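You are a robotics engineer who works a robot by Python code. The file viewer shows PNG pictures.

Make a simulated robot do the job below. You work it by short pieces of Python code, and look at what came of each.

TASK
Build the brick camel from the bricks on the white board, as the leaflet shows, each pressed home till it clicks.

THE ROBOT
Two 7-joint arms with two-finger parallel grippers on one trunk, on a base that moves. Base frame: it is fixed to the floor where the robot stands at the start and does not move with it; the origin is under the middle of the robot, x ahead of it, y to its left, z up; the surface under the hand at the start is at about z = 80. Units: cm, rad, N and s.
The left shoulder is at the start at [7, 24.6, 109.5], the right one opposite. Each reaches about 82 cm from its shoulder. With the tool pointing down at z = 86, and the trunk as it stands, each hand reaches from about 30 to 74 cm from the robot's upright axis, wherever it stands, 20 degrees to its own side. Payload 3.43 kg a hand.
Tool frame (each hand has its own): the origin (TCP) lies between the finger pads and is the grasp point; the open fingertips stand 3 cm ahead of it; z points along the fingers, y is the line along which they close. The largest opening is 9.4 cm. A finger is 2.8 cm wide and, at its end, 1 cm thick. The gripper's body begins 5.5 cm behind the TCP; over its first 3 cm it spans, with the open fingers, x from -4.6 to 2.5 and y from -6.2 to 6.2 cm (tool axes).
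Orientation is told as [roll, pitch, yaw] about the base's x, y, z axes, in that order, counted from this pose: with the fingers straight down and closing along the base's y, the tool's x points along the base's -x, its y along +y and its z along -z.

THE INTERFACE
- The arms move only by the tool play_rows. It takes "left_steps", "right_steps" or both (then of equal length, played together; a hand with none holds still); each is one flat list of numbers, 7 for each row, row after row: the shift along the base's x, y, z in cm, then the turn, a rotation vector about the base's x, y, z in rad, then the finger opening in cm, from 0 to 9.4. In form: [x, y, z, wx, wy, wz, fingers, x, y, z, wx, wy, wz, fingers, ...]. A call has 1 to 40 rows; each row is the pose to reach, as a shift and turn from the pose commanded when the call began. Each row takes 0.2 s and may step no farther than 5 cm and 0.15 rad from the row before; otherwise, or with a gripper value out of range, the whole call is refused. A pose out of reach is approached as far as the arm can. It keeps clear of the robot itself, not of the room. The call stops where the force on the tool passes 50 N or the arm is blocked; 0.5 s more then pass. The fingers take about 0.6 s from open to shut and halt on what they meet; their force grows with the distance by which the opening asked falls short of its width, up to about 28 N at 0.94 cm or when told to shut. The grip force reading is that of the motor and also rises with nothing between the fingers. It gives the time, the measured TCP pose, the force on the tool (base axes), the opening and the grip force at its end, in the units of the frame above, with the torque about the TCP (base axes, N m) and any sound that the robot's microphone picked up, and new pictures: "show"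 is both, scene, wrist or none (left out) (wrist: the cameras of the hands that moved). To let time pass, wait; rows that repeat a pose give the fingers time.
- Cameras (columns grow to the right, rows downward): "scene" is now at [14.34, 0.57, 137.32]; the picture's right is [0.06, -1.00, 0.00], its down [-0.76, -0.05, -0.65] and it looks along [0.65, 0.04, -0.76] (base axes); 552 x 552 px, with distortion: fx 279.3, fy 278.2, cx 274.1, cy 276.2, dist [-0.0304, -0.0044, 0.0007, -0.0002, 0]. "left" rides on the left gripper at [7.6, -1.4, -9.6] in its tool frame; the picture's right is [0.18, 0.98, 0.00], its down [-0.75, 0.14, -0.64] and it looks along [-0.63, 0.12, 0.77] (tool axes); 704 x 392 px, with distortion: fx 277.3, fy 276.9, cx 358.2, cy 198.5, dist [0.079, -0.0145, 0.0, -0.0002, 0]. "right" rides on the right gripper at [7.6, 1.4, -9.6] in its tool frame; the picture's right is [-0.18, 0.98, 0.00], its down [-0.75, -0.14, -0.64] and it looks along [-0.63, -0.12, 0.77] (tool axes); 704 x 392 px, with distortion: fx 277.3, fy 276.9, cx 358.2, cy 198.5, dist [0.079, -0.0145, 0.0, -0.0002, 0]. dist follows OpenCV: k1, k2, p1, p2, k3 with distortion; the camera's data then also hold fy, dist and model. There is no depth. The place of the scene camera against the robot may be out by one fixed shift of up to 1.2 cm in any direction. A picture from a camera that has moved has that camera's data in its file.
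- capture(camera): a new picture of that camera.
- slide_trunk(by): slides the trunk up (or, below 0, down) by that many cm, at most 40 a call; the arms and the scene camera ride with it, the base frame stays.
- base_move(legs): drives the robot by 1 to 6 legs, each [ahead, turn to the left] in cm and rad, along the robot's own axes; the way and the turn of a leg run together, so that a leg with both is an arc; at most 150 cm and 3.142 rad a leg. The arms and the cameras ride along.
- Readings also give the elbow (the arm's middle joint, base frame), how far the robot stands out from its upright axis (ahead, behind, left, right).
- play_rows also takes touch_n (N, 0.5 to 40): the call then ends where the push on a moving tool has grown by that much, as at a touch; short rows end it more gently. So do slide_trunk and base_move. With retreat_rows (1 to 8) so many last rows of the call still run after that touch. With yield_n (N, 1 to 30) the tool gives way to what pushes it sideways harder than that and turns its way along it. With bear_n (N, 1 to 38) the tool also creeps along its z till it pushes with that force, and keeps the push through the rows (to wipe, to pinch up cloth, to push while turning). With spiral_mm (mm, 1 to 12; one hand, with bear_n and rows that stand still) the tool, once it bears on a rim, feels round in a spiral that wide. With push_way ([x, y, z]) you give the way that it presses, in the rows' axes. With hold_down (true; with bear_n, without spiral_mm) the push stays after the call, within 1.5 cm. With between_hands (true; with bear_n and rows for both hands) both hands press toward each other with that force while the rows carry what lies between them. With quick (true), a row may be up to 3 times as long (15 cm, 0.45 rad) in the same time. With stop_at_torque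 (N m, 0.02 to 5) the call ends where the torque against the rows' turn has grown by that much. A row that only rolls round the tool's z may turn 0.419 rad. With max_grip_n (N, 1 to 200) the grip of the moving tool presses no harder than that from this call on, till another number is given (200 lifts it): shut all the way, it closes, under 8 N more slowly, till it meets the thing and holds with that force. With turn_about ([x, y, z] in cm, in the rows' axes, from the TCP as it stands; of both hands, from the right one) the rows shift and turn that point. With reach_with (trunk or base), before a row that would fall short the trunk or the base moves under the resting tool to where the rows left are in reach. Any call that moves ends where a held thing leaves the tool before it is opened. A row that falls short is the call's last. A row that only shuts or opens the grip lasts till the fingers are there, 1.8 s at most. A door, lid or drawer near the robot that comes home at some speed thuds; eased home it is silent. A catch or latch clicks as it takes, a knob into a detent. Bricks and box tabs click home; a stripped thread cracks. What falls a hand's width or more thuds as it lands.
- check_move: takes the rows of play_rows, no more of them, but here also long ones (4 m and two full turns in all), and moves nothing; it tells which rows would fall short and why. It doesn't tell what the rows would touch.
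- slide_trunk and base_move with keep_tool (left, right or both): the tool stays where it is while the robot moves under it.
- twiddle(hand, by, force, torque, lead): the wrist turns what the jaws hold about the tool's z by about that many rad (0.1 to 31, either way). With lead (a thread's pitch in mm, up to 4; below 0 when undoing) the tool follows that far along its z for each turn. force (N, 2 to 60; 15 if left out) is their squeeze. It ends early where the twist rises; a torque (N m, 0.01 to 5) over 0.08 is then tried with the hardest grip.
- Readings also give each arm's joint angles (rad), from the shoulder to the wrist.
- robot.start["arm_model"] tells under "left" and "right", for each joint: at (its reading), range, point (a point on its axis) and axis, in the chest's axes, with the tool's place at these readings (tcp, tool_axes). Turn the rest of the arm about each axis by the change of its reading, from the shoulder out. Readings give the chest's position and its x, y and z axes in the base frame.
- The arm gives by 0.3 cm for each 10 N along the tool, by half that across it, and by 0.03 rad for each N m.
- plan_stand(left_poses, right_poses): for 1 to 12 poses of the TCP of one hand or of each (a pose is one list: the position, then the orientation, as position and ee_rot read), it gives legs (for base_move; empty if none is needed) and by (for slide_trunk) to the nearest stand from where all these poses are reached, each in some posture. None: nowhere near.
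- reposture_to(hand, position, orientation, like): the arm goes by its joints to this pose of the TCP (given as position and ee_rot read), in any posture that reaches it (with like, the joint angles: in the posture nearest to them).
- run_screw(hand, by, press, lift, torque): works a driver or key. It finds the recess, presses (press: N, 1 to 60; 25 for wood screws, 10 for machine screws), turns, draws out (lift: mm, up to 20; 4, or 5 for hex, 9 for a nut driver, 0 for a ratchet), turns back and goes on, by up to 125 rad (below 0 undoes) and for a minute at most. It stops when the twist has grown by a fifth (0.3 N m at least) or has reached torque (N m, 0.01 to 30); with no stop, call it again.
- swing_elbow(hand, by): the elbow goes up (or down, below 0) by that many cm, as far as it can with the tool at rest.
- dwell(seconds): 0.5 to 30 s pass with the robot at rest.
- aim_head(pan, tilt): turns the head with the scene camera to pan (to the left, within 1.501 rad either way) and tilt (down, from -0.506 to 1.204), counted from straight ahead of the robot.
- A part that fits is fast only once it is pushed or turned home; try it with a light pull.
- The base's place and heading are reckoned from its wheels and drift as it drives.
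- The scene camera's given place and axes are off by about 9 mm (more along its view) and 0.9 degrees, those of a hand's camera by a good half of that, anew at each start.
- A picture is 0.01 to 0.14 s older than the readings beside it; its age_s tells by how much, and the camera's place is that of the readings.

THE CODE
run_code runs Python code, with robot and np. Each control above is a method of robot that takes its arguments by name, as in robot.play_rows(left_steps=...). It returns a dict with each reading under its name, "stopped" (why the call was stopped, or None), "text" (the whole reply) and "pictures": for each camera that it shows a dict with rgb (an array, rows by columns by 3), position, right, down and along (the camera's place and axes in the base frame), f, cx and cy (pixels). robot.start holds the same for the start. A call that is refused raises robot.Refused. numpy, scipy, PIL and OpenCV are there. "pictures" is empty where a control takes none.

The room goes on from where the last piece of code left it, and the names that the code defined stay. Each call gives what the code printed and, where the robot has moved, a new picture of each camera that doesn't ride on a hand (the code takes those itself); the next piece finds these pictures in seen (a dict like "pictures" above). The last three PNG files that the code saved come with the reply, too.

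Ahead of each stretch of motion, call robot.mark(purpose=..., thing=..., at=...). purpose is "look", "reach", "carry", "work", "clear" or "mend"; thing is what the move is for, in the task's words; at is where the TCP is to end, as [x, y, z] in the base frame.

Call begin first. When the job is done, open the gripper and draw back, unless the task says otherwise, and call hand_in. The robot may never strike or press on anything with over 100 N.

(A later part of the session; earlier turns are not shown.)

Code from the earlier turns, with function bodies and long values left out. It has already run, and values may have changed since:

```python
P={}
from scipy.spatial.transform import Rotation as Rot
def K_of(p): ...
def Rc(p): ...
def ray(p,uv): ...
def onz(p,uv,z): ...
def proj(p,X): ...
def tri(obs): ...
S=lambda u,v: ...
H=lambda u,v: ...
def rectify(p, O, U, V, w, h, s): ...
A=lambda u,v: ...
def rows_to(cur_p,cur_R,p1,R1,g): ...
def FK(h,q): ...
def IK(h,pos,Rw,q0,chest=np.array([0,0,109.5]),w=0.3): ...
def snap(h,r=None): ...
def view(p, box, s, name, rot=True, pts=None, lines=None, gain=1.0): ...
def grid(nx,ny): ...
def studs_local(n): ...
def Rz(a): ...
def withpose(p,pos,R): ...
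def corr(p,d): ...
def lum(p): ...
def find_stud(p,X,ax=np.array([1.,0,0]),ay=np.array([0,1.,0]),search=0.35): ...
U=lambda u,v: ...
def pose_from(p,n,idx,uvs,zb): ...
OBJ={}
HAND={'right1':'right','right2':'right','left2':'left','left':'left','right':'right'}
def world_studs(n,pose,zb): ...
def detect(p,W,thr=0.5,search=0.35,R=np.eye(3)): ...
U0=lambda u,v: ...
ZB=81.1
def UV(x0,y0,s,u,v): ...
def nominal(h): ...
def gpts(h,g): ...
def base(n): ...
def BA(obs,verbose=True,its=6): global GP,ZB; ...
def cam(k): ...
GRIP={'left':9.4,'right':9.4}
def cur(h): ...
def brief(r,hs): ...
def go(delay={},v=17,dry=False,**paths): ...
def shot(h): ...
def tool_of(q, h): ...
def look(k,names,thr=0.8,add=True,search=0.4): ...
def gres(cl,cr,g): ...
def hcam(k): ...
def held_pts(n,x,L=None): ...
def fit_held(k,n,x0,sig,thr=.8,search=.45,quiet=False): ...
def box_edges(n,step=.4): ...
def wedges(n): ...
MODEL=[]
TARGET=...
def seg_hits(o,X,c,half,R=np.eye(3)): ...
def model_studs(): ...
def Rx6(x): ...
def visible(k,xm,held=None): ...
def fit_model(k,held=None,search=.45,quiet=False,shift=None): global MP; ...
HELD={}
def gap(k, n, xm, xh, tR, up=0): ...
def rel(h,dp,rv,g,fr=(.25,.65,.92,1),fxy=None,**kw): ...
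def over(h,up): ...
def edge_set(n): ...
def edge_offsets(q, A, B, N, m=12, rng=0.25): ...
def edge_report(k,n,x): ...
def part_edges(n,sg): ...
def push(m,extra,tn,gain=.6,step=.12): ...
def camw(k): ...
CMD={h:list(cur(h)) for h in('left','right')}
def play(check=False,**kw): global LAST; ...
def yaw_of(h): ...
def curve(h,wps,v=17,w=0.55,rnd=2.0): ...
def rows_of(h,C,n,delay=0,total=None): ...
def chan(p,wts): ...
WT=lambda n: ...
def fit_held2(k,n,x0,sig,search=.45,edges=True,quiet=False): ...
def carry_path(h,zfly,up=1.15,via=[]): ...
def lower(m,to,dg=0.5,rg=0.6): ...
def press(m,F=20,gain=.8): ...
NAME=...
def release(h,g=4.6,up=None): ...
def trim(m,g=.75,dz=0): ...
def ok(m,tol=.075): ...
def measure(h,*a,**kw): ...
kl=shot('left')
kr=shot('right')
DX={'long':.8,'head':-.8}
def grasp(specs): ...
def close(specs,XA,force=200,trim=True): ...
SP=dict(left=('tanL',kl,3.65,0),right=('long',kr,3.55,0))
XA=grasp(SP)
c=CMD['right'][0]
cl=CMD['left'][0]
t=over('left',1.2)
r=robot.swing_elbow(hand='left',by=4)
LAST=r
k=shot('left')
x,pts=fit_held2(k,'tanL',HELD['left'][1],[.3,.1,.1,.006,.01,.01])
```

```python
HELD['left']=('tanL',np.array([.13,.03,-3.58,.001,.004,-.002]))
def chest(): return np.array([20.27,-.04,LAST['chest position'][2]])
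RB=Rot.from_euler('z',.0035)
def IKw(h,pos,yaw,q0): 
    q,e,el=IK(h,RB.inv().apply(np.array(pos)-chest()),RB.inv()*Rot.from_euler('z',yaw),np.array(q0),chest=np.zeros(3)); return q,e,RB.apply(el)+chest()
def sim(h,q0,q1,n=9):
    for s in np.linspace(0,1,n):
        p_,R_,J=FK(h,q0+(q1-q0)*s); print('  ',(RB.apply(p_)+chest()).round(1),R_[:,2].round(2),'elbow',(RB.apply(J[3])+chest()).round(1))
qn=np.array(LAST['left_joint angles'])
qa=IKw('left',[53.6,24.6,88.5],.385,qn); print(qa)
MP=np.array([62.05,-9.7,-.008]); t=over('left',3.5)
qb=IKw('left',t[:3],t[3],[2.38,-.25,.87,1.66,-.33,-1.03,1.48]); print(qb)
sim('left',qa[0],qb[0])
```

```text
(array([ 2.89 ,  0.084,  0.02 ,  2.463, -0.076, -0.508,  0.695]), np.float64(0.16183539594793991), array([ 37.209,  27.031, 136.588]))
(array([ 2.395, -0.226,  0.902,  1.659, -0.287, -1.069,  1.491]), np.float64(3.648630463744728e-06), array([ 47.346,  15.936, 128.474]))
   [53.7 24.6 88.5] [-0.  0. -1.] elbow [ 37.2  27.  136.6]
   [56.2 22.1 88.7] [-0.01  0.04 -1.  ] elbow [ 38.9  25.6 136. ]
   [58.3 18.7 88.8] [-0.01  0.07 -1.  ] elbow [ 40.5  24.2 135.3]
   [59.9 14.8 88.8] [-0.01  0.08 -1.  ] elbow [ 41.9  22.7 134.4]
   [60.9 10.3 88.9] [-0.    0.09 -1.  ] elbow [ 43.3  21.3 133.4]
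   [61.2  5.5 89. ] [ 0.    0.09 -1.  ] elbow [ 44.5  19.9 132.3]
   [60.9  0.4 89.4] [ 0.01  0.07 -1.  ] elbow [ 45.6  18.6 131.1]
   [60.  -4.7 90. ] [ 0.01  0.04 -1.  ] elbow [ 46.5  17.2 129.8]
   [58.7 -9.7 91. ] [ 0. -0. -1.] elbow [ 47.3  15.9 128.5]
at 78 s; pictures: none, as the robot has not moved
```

```python
robot.mark(purpose='carry',thing=NAME['tanL'],at=[float(a) for a in over('left',0)[:3]])
c=CMD['right'][0]; cl=CMD['left'][0]
print(IKw('left',[54.8,24,89.3],.37,qn))
r=go(left=[[cl[0]+.7,cl[1]-.1,86.6,yaw_of('left'),1.5],[54.8,24,89.3,.37,1.5]],right=[[c[0],c[1],88,yaw_of('right'),1.5],[66,-26.5,92.5,-.02,1.5]])
print(r['stands out'])
def repo(h,pos,yaw,q0,dry=False):
    global LAST
    q,e,el=IKw(h,pos,yaw,q0); print('aim',q,round(e,3),el)
    if dry: sim(h,np.array(LAST[h+'_joint angles']),q); return
    r=robot.reposture_to(hand=h,position=[float(a) for a in pos],orientation=[0,0,float(yaw)],like=[float(a) for a in q]); LAST=r
    CMD[h]=[np.array(pos,float),Rot.from_euler('z',yaw)]; brief(r,[h]); print(r['stands out']); return r
QPL=[2.38,-.25,.87,1.66,-.33,-1.03,1.48]
if r['stopped'] is None:
    t=over('left',3.5); repo('left',t[:3],t[3],QPL)
    m=measure('left')
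```

```text
(array([ 2.894,  0.125,  0.053,  2.428, -0.145, -0.565,  0.788]), np.float64(1.9922958351515648e-05), array([ 37.073,  28.105, 136.521]))
   dev left [-0.19  0.2   0.12] [-0.  3. -0.]
   dev right [-0.18  0.06  0.21] [-2. -1. -4.]
left pos [54.61, 24.2, 89.42] rot [0.001, 0.003, 0.37] F [-0.4, -0.6, -0.6] M [-0.01, 0.02, 0.02] w 3.13 g 27.7 q [2.901, 0.129, 0.047, 2.428, -0.14, -0.578, 0.785] el [36.65, 28.4, 136.65]
right pos [65.82, -26.44, 92.71] rot [-0.002, -0.001, -0.024] F [0.0, -0.8, -0.2] M [-0.02, -0.04, -0.05] w 3.06 g 27.4 q [2.71, 0.401, 0.154, 2.007, -0.346, -0.962, 0.695] el [41.07, -35.55, 132.65]
clock: 80.2 | left joints allow a turn about the tool's z of: [4.887, -2.269] | right joints allow a turn about the tool's z of: [3.142, -4.363] | stops so far: 1 | chest z 109.37
[51.5, 27.2, 33.4, 42.3]
aim [ 2.395 -0.226  0.902  1.659 -0.287 -1.069  1.491] 0.0 [ 47.346  15.936 128.474]
left pos [58.7, -9.69, 90.95] rot [-0.002, 0.0, -0.009] F [-0.1, -0.5, -0.5] M [0.03, 0.0, 0.02] w 3.13 g 28.4 q [2.328, -0.18, 0.951, 1.656, -0.387, -1.117, 1.574] el [48.6, 17.16, 127.49]
clock: 82.2 | stops so far: 1 | chest z 109.51
[51.6, 27.2, 31.0, 42.9]
held tanL 3 [ 0.09   0.031 -3.534  0.003  0.004 -0.004] sd [0.027 0.054 0.005] rms 0.28 edges [-0.   0.1  0.1  0.1  1.3 -0.7]
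model 13 of 14 [ 3.537 -0.045 -9.695  0.002 -0.001 -0.001] rms 0.15 world [62.375 -9.843 81.482] -0.009
to seat: part [ 0.244 -0.086 -3.603] turn [-0.001 -0.005  0.004]
   less bias [ 0.214 -0.091 -3.543]
at 82 s; pictures: scene, a.png
```

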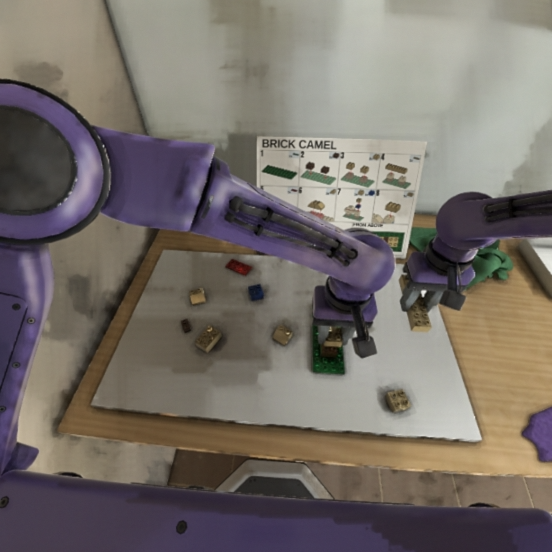

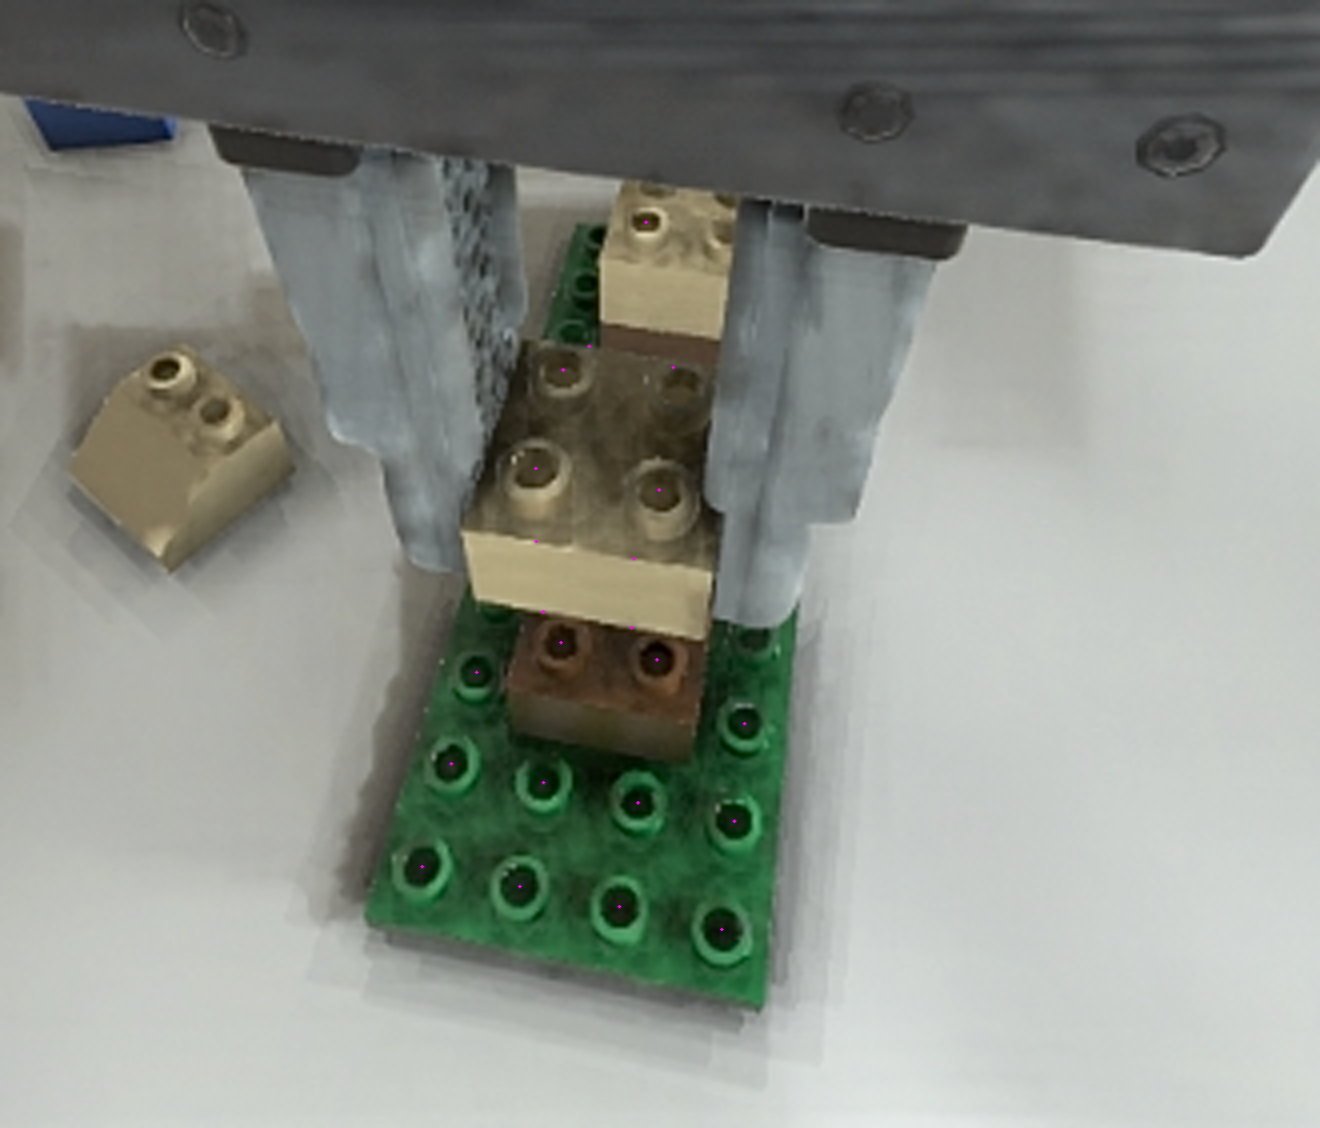

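```python
def side_report(k,n,x):
    q=hcam(k); a,b,hh=edge_set(n); T=lambda p:Rx6(x).apply(p)+x[:3]; out=[]
    for s in(1,-1):
        o,nn=edge_offsets(q,T([-a,s*b,.25]),T([-a,s*b,hh-.25]),2.5,m=10); sg=np.sign(nn@(proj(q,T([-a,s*(b+.1),1]))[0]-proj(q,T([-a,s*b,1]))[0]))
        out.append([round(o[0][0]*sg,2),round(o[1][0]*sg,2),round(o[0][1])])
    print(k,n,'z',x[2].round(3),'outward px',out,'sum',round((out[0][0]+out[0][1]+out[1][0]+out[1][1])/2,2))
keys=[k for k in P if '_r' in P[k]]
print([(k,P[k]['_r']['clock'],P[k]['_r'][HAND[k]+'_gripper_width']) for k in keys])
```

```text
[('r1', 8.1, 7.96), ('r2', 11.2, 7.58), ('r3', 12.5, 7.58), ('r4', 13.0, 6.26), ('r5', 15.7, 4.99), ('r6', 17.4, 7.6), ('r7', 19.6, 7.6), ('r8', 20.5, 6.29), ('r9', 21.3, 6.25), ('r10', 21.3, 6.25), ('r11', 23.4, 6.25), ('r12', 25.2, 6.25), ('r13', 25.8, 7.38), ('r14', 27.9, 5.09), ('r15', 29.2, 5.09), ('r16', 29.7, 3.14), ('r17', 31.8, 3.14), ('r18', 32.7, 3.14), ('r19', 34.7, 3.14), ('r20', 35.3, 3.14), ('r21', 36.3, 3.14), ('r22', 37.1, 3.14), ('r23', 38.2, 3.93), ('r24', 38.8, 3.05), ('r25', 39.9, 3.05), ('r26', 40.8, 4.53), ('l27', 43.7, 5.04), ('r28', 43.7, 4.93), ('l29', 44.9, 5.04), ('r30', 44.9, 4.93), ('l31', 45.5, 3.07), ('r32', 45.5, 3.06), ('l33', 47.9, 3.07), ('l34', 48.9, 3.07), ('l35', 50.6, 3.07), ('l36', 51.5, 4.53), ('r37', 55.3, 3.06), ('r38', 57.5, 3.06), ('r39', 58.3, 3.06), ('r40', 60.0, 3.06), ('r41', 61.1, 3.06), ('r42', 69.8, 3.06), ('r43', 70.6, 4.57), ('l44', 73.4, 5.01), ('r45', 73.4, 4.94), ('l46', 74.5, 5.01), ('r47', 74.5, 4.94), ('l48', 75.4, 3.13), ('r49', 75.4, 3.06), ('l50', 77.0, 3.13), ('l51', 78.5, 3.13), ('l52', 82.2, 3.13)]
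at 82 s; pictures: none, as the robot has not moved
```

```python
def seated(k,n,x0,t):
    global MODEL,MP
    keep=(MODEL,MP.copy()); MODEL=[p for p in MODEL if p[0]!=n and (n!='brown2' or p[0]=='green') and (n!='brown1' or p[0]!='tanF')]; MP=np.array([62.05,-9.7,-.008])
    xm,_,_=fit_model(k,(n,np.array(x0)),quiet=True); MODEL,MP=keep
    return np.r_[xm[:3]+Rx6(xm).apply(t[:3]),xm[3:]]
for k,n,z in(('r25','brown2',-4),('r26','brown2',-4),('l35','brown1',-4),('l36','brown1',-3.8),('r42','tanF',-3.7),('r43','tanF',-3.7)):
    x=seated(k,n,[0,0,z,0,0,0],TARGET[n]); print(x); side_report(k,n,x); edge_report(k,n,x)
x,_=fit_held2('r49','long',HELD['right'][1],[.3,.1,.1,.006,.008,.01]); side_report('r49','long',x); edge_report('r49','long',x)
for k in('l48','l51','l52'):
    side_report(k,'tanL',m['xh']); edge_report(k,'tanL',m['xh'])
```

```text
[ 0.01  -0.028 -4.1    0.004  0.004 -0.006]
r25 brown2 z -4.1 outward px [[np.float64(1.26), np.float64(1.53), 19], [np.float64(0.42), np.float64(1.28), 12]] sum 2.24
   near bottom [[-0.03, 12.15], [0.01, 6.85]] [0.2 1. ]
   near top [[0.0, 11.6], [-0.21, 11.05]] [0.1 1. ]
   far top [[0.1, 81.55], [-0.06, 90.32]] [0.1 1. ]
[ 0.106 -0.038 -4.079  0.002  0.004 -0.006]
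r26 brown2 z -4.079 outward px [[np.float64(1.17), np.float64(1.44), 18], [np.float64(0.25), np.float64(0.45), 9]] sum 1.66
   near bottom [[-0.04, 7.75], [-0.08, 9.55]] [0.2 1. ]
   near top [[0.08, 15.21], [-0.33, 9.13]] [0.1 1. ]
   far top [[0.06, 80.22], [-0.1, 62.91]] [0.1 1. ]
[ 0.102  0.027 -4.111  0.     0.004  0.002]
l35 brown1 z -4.111 outward px [[np.float64(0.6), np.float64(0.35), 29], [np.float64(1.1), np.float64(1.38), 5]] sum 1.72
   near bottom [[0.17, 10.7], [0.1, 15.8]] [-0.2  1. ]
   near top [[-0.08, 23.21], [0.01, 34.97]] [-0.2  1. ]
   far top [[-2.16, 11.68], [1.49, 19.44]] [-0.1  1. ]
[ 0.104  0.054 -3.889 -0.001  0.001  0.001]
l36 brown1 z -3.889 outward px [[np.float64(0.72), np.float64(0.5), 17], [np.float64(0.88), np.float64(0.65), 21]] sum 1.38
   near bottom [[0.19, 13.67], [0.07, 13.94]] [-0.2  1. ]
   near top [[0.29, 14.7], [0.23, 18.79]] [-0.2  1. ]
   far top [[-2.15, 14.47], [1.11, 29.0]] [-0.1  1. ]
[ 0.15  -0.02  -3.777  0.003  0.003  0.004]
r42 tanF z -3.777 outward px [[np.float64(1.18), np.float64(0.36), 58], [np.float64(0.27), np.float64(0.13), 78]] sum 0.97
   near bottom [[-0.14, 66.07], [-0.07, 60.96]] [0.2 1. ]
   near top [[0.05, 30.75], [0.34, 25.11]] [0.2 1. ]
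   far top [[-0.07, 100.13], [0.0, 77.31]] [0.1 1. ]
[ 0.121  0.01  -3.781  0.002  0.004  0.002]
r43 tanF z -3.781 outward px [[np.float64(1.27), np.float64(1.35), 77], [np.float64(0.26), np.float64(0.29), 85]] sum 1.58
   near bottom [[-0.15, 71.14], [-0.13, 67.71]] [0.2 1. ]
   near top [[-0.09, 32.12], [0.22, 32.39]] [0.2 1. ]
   far top [[-0.0, 87.16], [0.18, 69.53]] [0.1 1. ]
held long 16 [ 0.949 -0.023 -3.487  0.002 -0.003 -0.002] sd [0.01  0.012 0.001] rms 0.28 edges [ 0.1  0.  -0.4  0.   0.1 -0.2]
r49 long z -3.487 outward px [[np.float64(0.02), np.float64(1.52), 23], [np.float64(0.76), np.float64(0.63), 14]] sum 1.46
   near bottom [[-0.08, 16.99], [-0.06, 16.85]] [0.2 1. ]
   near top [[0.18, 15.57], [-0.08, 20.25]] [0.2 1. ]
   far top [[2.41, 120.7], [2.51, 73.44]] [0.1 1. ]
l48 tanL z -3.534 outward px [[np.float64(0.32), np.float64(0.15), 76], [np.float64(0.57), np.float64(0.52), 68]] sum 0.78
   near bottom [[0.45, 42.9], [0.34, 41.86]] [-0.2  1. ]
   near top [[0.22, 73.31], [0.02, 89.35]] [-0.2  1. ]
   far top [[-1.42, 28.33], [-1.46, 21.35]] [-0.2  1. ]
l51 tanL z -3.534 outward px [[np.float64(0.44), np.float64(0.31), 82], [np.float64(0.63), np.float64(0.6), 72]] sum 0.99
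   near bottom [[0.2, 47.21], [0.12, 50.75]] [-0.2  1. ]
   near top [[-0.05, 50.9], [0.04, 67.72]] [-0.2  1. ]
   far top [[-1.61, 18.96], [0.32, 20.6]] [-0.2  1. ]
l52 tanL z -3.534 outward px [[np.float64(0.38), np.float64(0.29), 133], [np.float64(0.63), np.float64(0.71), 55]] sum 1.0
   near bottom [[-0.0, 151.79], [-0.07, 153.16]] [-0.2  1. ]
   near top [[-0.15, 75.38], [-0.11, 101.47]] [-0.2  1. ]
   far top [[-1.32, 17.11], [0.68, 34.73]] [-0.2  1. ]
at 82 s; pictures: none, as the robot has not moved
```

```python
BIAS={'right':np.array([.05,-.02,-.08]),'left':np.array([.045,.005,-.08])}
def lower(m,to,g=.85,rg=0.4):
    h=m['h']; rv=m['rv']*[rg*(abs(m['rv'][0])>.006),rg*(abs(m['rv'][1])>.008),.6*(abs(m['rv'][2])>.006)]
    dp=m['e']-np.cross(rv,m['tR'].apply(m['xh'][:3])); dp[:2]*=g; dp[2]+=to
    if abs(dp[2])>1.5: return rel(h,dp,rv,1.5,fr=(.2,.55,.82,.95,1),fxy=(.6,1,1,1,1))
    return rel(h,dp,rv,1.5,fr=(.3,.7,1),fxy=(.6,1,1))
HELD['left']=('tanL',m['xh'])
lower(m,.62); m=measure('left')
```

```text
dev left [-0.14 -0.02 -0.07] [-0. -2. -1.]
left pos [58.76, -9.8, 88.02] rot [0.0, -0.002, -0.009] F [-0.5, -0.3, -0.1] M [-0.01, 0.03, -0.02] w 3.13 g 27.7 q [2.285, -0.223, 0.906, 1.648, -0.428, -1.044, 1.559] el [49.37, 16.21, 126.11]
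clock: 83.8 | left joints allow a turn about the tool's z of: [5.585, -0.349] | stops so far: 1 | chest z 109.51
held tanL 3 [ 0.034  0.017 -3.407  0.003 -0.001 -0.004] sd [0.025 0.04  0.004] rms 0.29 edges [ 0.   0.1  0.1  0.1 -0.1 -0.1]
model 13 of 14 [ 3.404  0.03  -6.677  0.002  0.003  0.001] rms 0.13 world [62.457 -9.721 81.356] -0.008
to seat: part [ 0.177  0.004 -0.703] turn [-0.001  0.003  0.005]
   less bias [ 0.132 -0.001 -0.623]
at 84 s; pictures: scene, a.png
```

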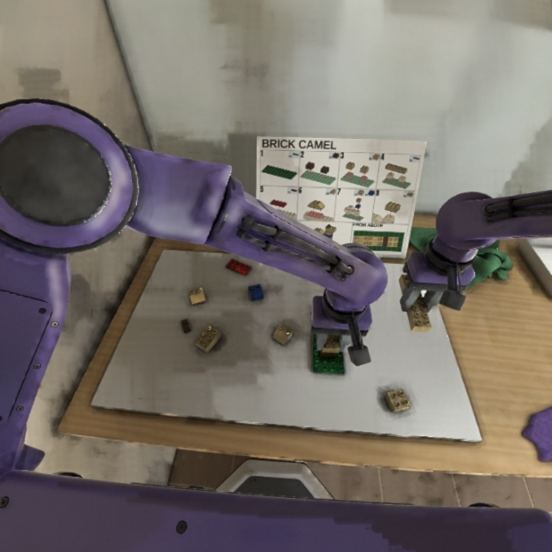

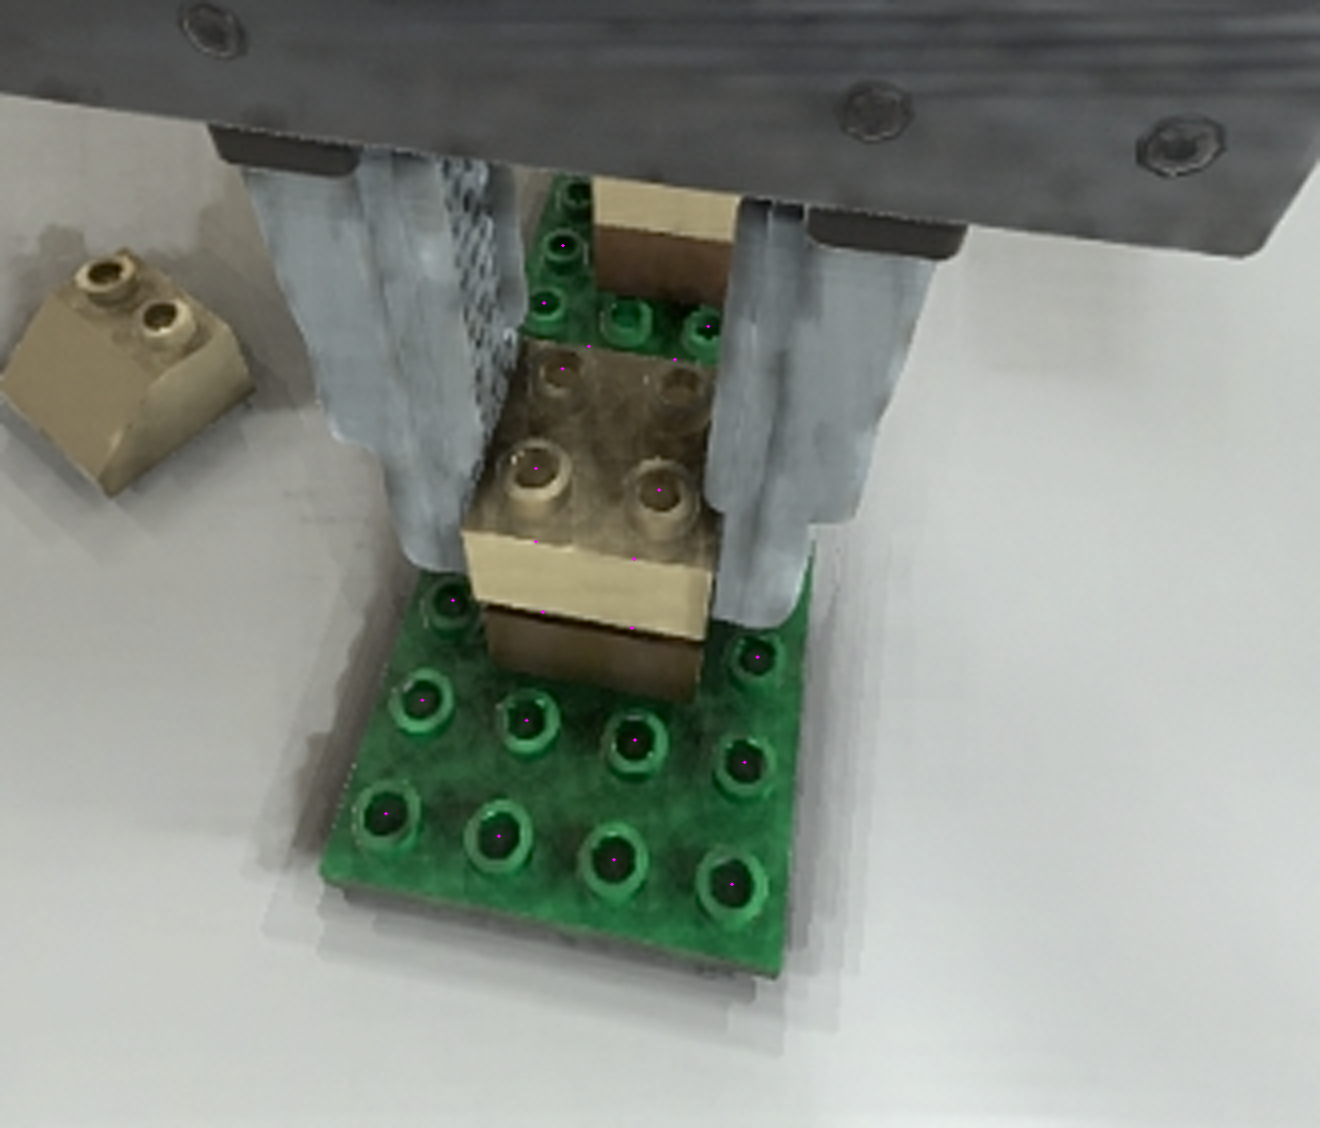

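```python
BIAS['left']=np.array([.02,.005,-.03])
HELD['left']=('tanL',m['xh']); m['e']=np.array([.157,0,-.67])
trim(m,g=.8,dz=-.12); m=measure('left',show=False)
def seat(m,F=20,gain=.6):
    h=m['h']; r=press(m,F=F,gain=gain)
    m=measure(h,sig=[.3,.04,.2,.004,.01,.004]); m['click']='click' in r['text']; return m
if ok(m,.08): m=seat(m)
```

```text
dev left [ 0.04 -0.    0.07] [ 0.  0. -1.]
left pos [59.03, -9.79, 88.03] rot [0.0, 0.0, -0.009] F [-0.3, 0.3, -0.5] M [-0.01, 0.03, -0.03] w 3.13 g 28.0 q [2.279, -0.223, 0.904, 1.641, -0.428, -1.045, 1.555] el [49.56, 15.81, 126.12]
clock: 84.4 | left joints allow a turn about the tool's z of: [5.585, -0.349] | stops so far: 1 | chest z 109.51
held tanL 2 [ 0.024  0.009 -3.386  0.003 -0.002 -0.004] sd [0.022 0.034 0.004] rms 0.39 edges [-0.   0.1  0.1  0.1 -0.  -0.1]
model 14 of 14 [ 3.223  0.053 -6.644  0.002  0.    -0.   ] rms 0.18 world [62.352 -9.766 81.397] -0.009
to seat: part [-0.001  0.038 -0.698] turn [-0.001  0.002  0.004]
   less bias [-0.021  0.033 -0.668]
   dev left [ 0.07 -0.    1.01] [-2. -2. -1.]
left pos [59.06, -9.77, 87.42] rot [-0.002, -0.002, -0.009] F [0.8, -1.8, 20.6] M [0.13, 0.15, -0.05] w 3.13 g 28.2 q [2.269, -0.234, 0.89, 1.634, -0.433, -1.028, 1.548] el [49.35, 15.71, 125.83]
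clock: 86.3 | left joints allow a turn about the tool's z of: [5.236, -0.349] | heard: click | stops so far: 1 | chest z 109.56
held tanL 3 [ 0.02   0.008 -3.361  0.003 -0.004 -0.004] sd [0.025 0.042 0.004] rms 0.33 edges [-0.   0.1  0.1  0.  -0.2  0.1]
model 12 of 12 [ 3.247  0.029 -6.027  0.003  0.004 -0.001] rms 0.16 world [62.443 -9.872 81.352] -0.008
to seat: part [ 0.037  0.015 -0.094] turn [0.001 0.008 0.003]
   less bias [ 0.017  0.01  -0.064]
at 86 s; pictures: scene, a.png
```

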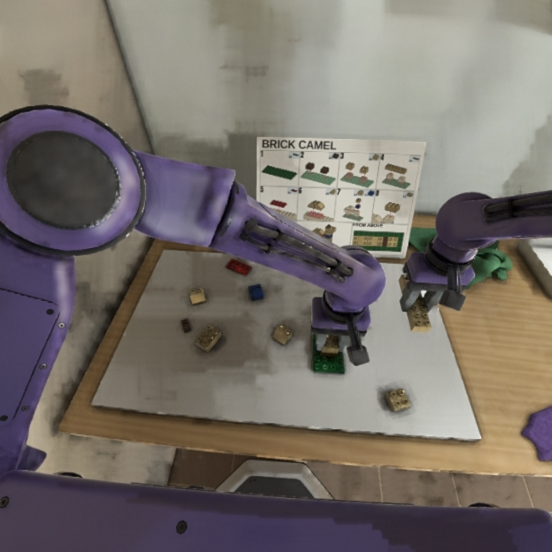

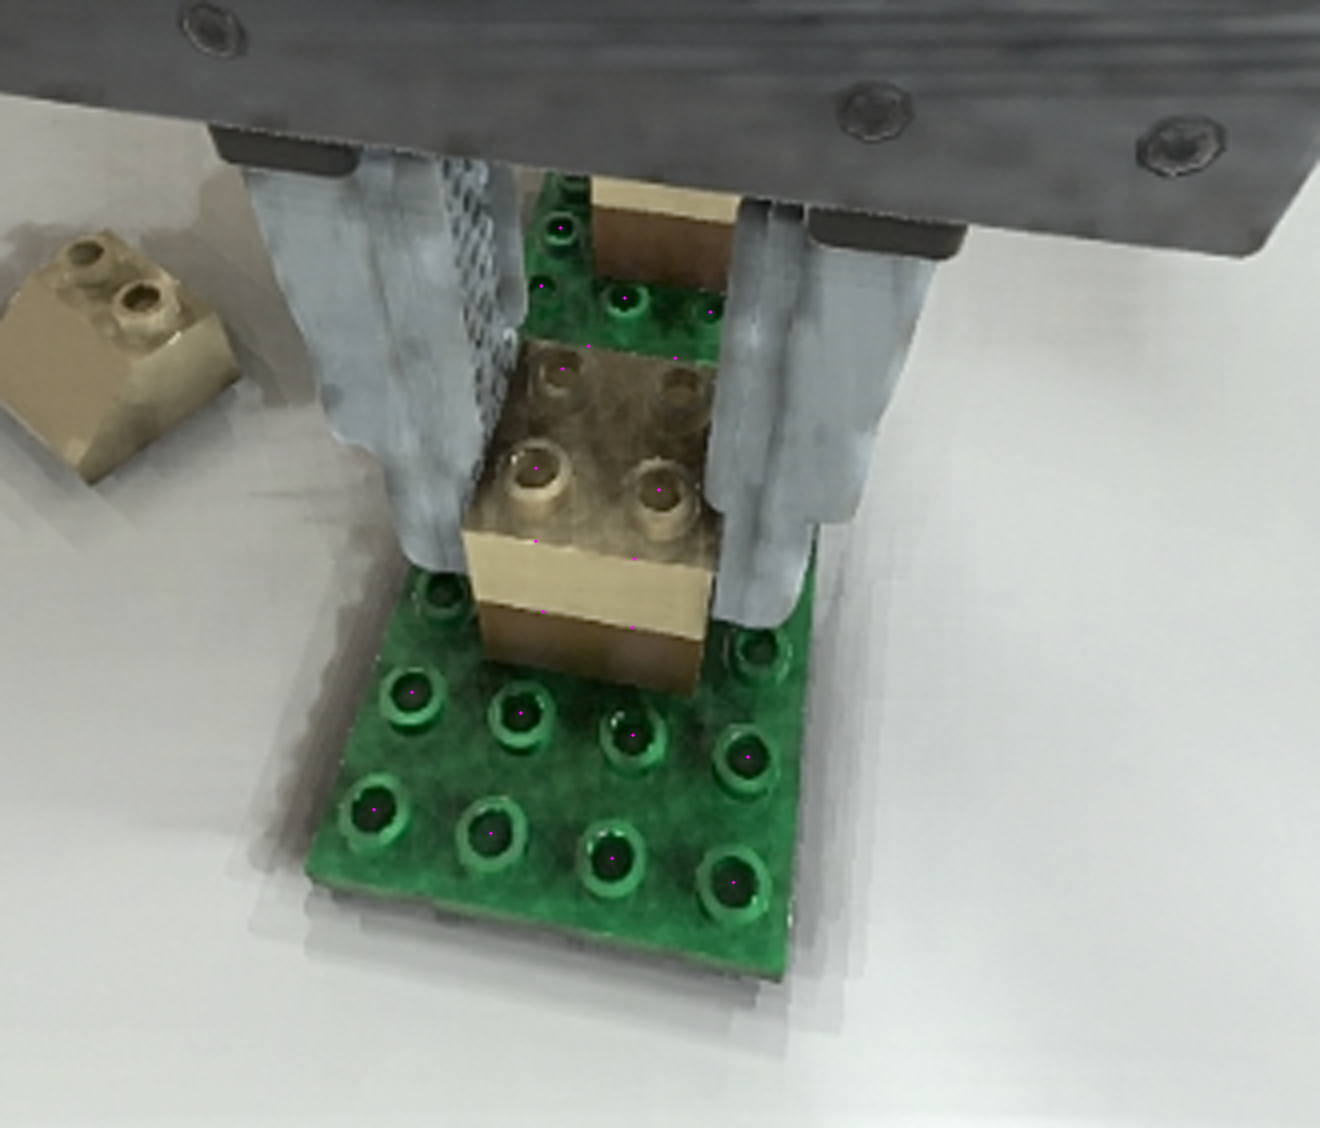

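```python
BIAS['left']=np.array([.035,.01,-.08])
release('left',g=4.8)
c=CMD['left'][0]; b=OBJ['red']
robot.mark(purpose='clear',thing=NAME['tanL'],at=[c[0],c[1],91.5])
go(left=[[c[0],c[1],91.5,yaw_of('left'),4.8]])
repo('left',[b[0],b[1],88],b[2],[2.15,-.1,.3,1.1,.1,-1.2,1.7],dry=True)
```

```text
dev left [ 0.12  0.21 -0.08] [-2. -2.  1.]
left pos [59.11, -9.56, 87.42] rot [-0.002, -0.002, -0.007] F [1.0, -0.3, 0.0] M [0.0, -0.01, 0.01] w 4.8 g 0.1 q [2.276, -0.23, 0.892, 1.642, -0.431, -1.025, 1.546] el [49.33, 15.91, 125.6]
clock: 87.3 | left joints allow a turn about the tool's z of: [5.236, -0.349] | stops so far: 1 | chest z 109.47
held tanL 3 [ 0.034 -0.093 -3.418  0.003 -0.004 -0.002] sd [0.023 0.036 0.004] rms 0.07 edges [-0.  -0.   0.   0.1 -0.   0.1]
model 14 of 15 [ 3.236 -0.077 -6.027  0.003  0.003 -0.001] rms 0.17 world [62.473 -9.862 81.497] -0.007
seat check [ 0.011  0.012 -0.038]
   dev left [ 0.1  -0.15  0.01] [-2. -2. -1.]
left pos [59.12, -9.86, 91.51] rot [-0.002, -0.002, -0.009] F [-0.7, -0.7, -1.1] M [-0.02, 0.0, -0.01] w 4.8 g 0.2 q [2.335, -0.183, 0.949, 1.639, -0.368, -1.129, 1.562] el [48.68, 17.16, 127.61]
clock: 88.7 | left joints allow a turn about the tool's z of: [5.585, -0.524] | stops so far: 1 | chest z 109.53
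aim [ 2.139 -0.093  0.258  1.153  0.122 -1.175  1.79 ] 0.0 [ 52.962  21.263 122.601]
   [59.2 -9.9 91.6] [ 0. -0. -1.] elbow [ 48.6  17.1 127.7]
   [62.5 -7.9 90.9] [-0.02 -0.   -1.  ] elbow [ 49.3  17.5 127.1]
   [65.7 -5.7 90.2] [-0.03 -0.   -1.  ] elbow [ 49.9  18.  126.5]
   [68.7 -3.2 89.6] [-0.04 -0.   -1.  ] elbow [ 50.5  18.5 125.8]
   [71.6 -0.4 89. ] [-0.04 -0.01 -1.  ] elbow [ 51.1  19.1 125.2]
   [74.3  2.6 88.6] [-0.04 -0.01 -1.  ] elbow [ 51.6  19.6 124.6]
   [76.8  5.7 88.2] [-0.03 -0.01 -1.  ] elbow [ 52.1  20.1 123.9]
   [79.2  9.  88. ] [-0.02 -0.01 -1.  ] elbow [ 52.5  20.7 123.3]
   [81.3 12.4 88. ] [-0. -0. -1.] elbow [ 53.   21.3 122.6]
at 89 s; pictures: scene
```

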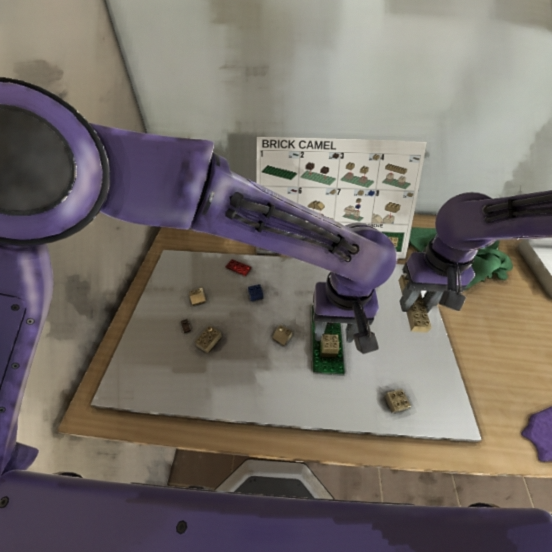

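```python
robot.mark(purpose='reach',thing=NAME['red'],at=[b[0],b[1],ZB+3.3])
r=repo('left',[b[0],b[1],91.5],b[2],[2.2,-.08,.3,1.12,.1,-1.25,1.8])
kl=shot('left'); pl=look(kl,['red']); view(P[kl],(0,0,704,392),2,'b.png',pts=pl)
MP=np.array([62.25,-9.75,-.007])
robot.mark(purpose='carry',thing=NAME['long'],at=[float(a) for a in over('right',0)[:3]])
t=over('right',1.3); print(t)
go(right=[[t[0],t[1],92.8,t[3],1.5],t])
BIAS0=dict(BIAS); BIAS['right']=np.zeros(3)
m=measure('right',sig=[.3,.04,.1,.004,.008,.004],edges=False)
```

```text
aim [ 2.198 -0.067  0.294  1.157  0.12  -1.253  1.83 ] 0.0 [ 52.182  21.899 124.17 ]
left pos [81.36, 12.33, 91.56] rot [0.0, -0.003, 1.147] F [0.5, 0.4, -0.2] M [-0.03, -0.02, -0.02] w 4.8 g 0.1 q [2.199, -0.072, 0.29, 1.154, 0.127, -1.257, 1.831] el [52.12, 21.42, 124.38]
clock: 90.4 | stops so far: 1 | chest z 109.38
[67.1, 27.2, 30.9, 43.0]
red 8 [81.392 12.355  1.145] rms 0.13
[np.float64(62.90111484303905), np.float64(-9.73089866993907), np.float64(90.64382410891143), np.float64(-0.007), 1.5]
   dev right [-0.01  0.06  0.05] [ 3. -1. -1.]
right pos [62.89, -9.67, 90.69] rot [0.003, -0.001, -0.008] F [-0.5, -0.2, -0.2] M [-0.02, -0.01, -0.01] w 3.06 g 28.1 q [2.609, 0.066, 0.48, 2.012, -0.225, -0.836, 0.967] el [44.28, -24.9, 132.83]
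clock: 92.8 | right joints allow a turn about the tool's z of: [1.745, -5.411] | stops so far: 1 | chest z 109.37
held long 15 [ 0.954 -0.024 -3.49   0.003 -0.004 -0.002] sd [0.02  0.021 0.003] rms 0.35 edges []
model 8 of 12 [-0.536 -0.224 -9.335 -0.005 -0.001 -0.001] rms 0.17 world [62.206 -9.711 81.327] -0.011
to seat: part [ 0.105 -0.174 -1.365] turn [-0.007  0.003  0.001]
   less bias [ 0.105 -0.174 -1.365]
at 93 s; pictures: scene, b.png, a.png
```

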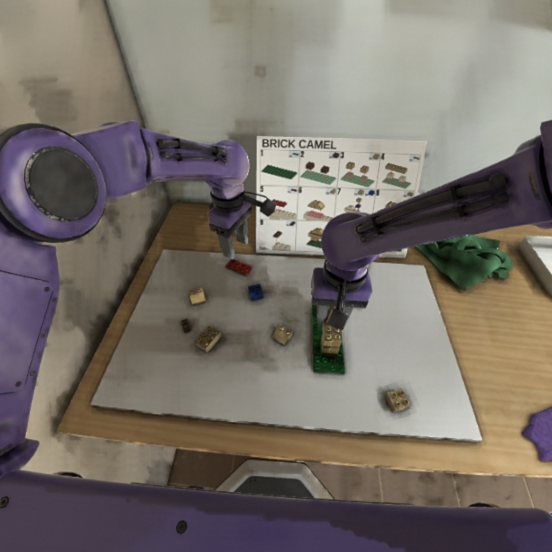

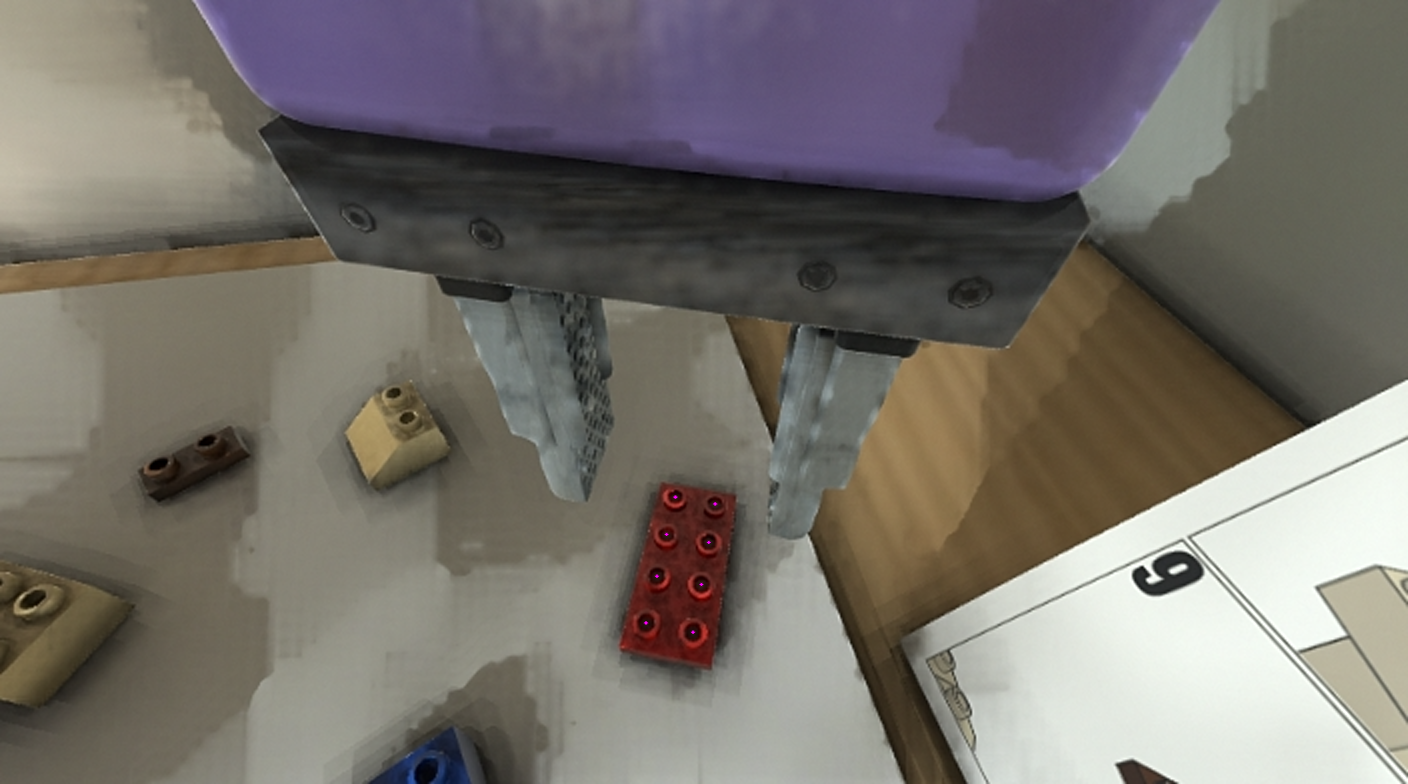

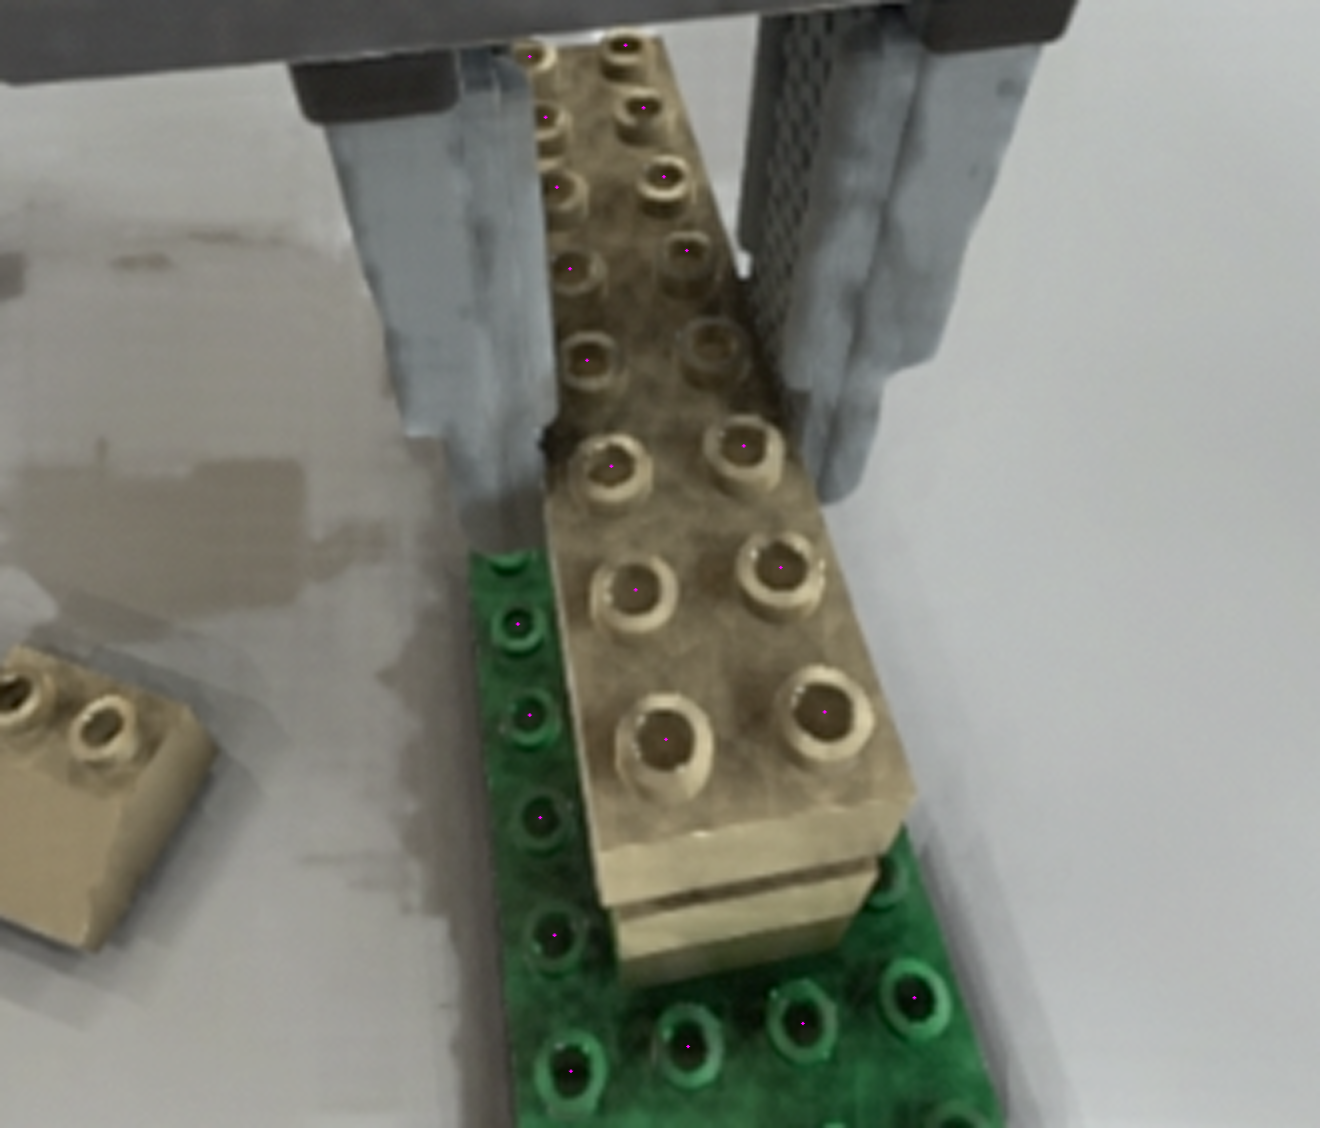

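```python
lower(m,.62,g=.8); m=measure('right',sig=[.3,.04,.1,.004,.008,.004],edges=False)
```

```text
dev right [0.01 0.01 0.04] [ 5.  0. -1.]
right pos [62.99, -9.84, 89.95] rot [0.003, 0.0, -0.008] F [-0.3, -1.3, -1.0] M [-0.01, -0.02, -0.01] w 3.06 g 28.1 q [2.594, 0.059, 0.473, 2.012, -0.236, -0.817, 0.962] el [44.5, -24.63, 132.75]
clock: 93.8 | right joints allow a turn about the tool's z of: [1.745, -5.411] | stops so far: 1 | chest z 109.37
held long 15 [ 0.95  -0.023 -3.485  0.003 -0.003 -0.002] sd [0.02  0.021 0.003] rms 0.39 edges []
model 8 of 12 [-0.606 -0.118 -8.653 -0.003  0.001 -0.   ] rms 0.21 world [62.195 -9.725 81.393] -0.008
to seat: part [ 0.049 -0.079 -0.69 ] turn [-0.006  0.005  0.002]
   less bias [ 0.049 -0.079 -0.69 ]
at 94 s; pictures: scene, a.png
```

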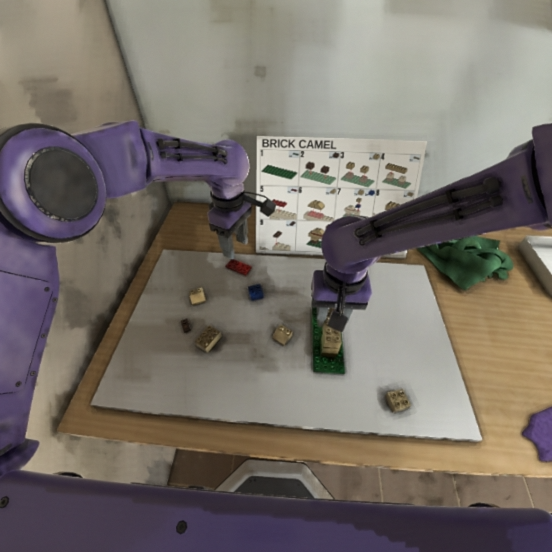

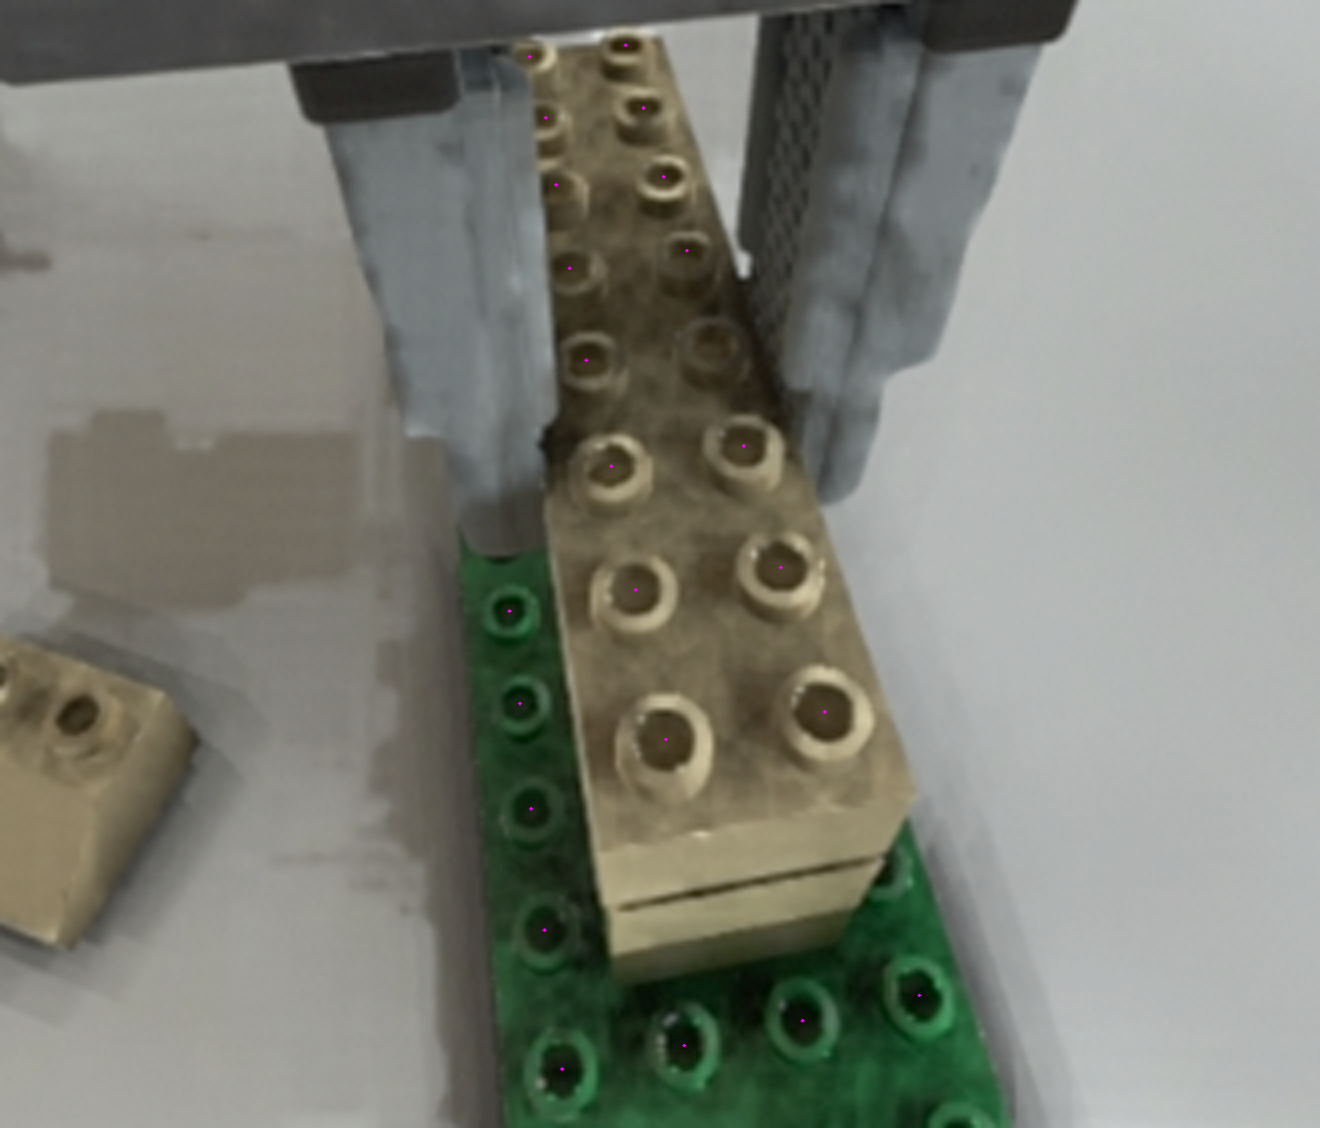

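```python
rel('right',[0,-.06,-.15],[0,0,0],1.5,fr=(.6,1),fxy=(.6,1))
m=measure('right',sig=[.3,.04,.1,.004,.008,.004],edges=False,show=False)
if ok(m,.075):
    r=press(m,F=26,gain=.4); m=measure('right',sig=[.3,.04,.3,.004,.02,.004],edges=False)
```

```text
dev right [-0.17  0.15  0.18] [ 4. -1. -1.]
right pos [62.81, -9.76, 89.95] rot [0.003, -0.001, -0.008] F [-0.6, 0.5, -0.7] M [0.0, -0.01, 0.03] w 3.06 g 27.6 q [2.594, 0.058, 0.473, 2.016, -0.237, -0.81, 0.962] el [44.5, -24.63, 132.75]
clock: 94.5 | right joints allow a turn about the tool's z of: [1.745, -5.411] | stops so far: 1 | chest z 109.37
held long 15 [ 0.952 -0.022 -3.487  0.003 -0.004 -0.002] sd [0.02  0.021 0.003] rms 0.38 edges []
model 8 of 12 [-0.539 -0.106 -8.552 -0.003  0.002 -0.   ] rms 0.17 world [62.165 -9.827 81.419] -0.007
to seat: part [ 0.117 -0.069 -0.588] turn [-0.006  0.005  0.002]
   less bias [ 0.117 -0.069 -0.588]
at 94 s; pictures: scene
```

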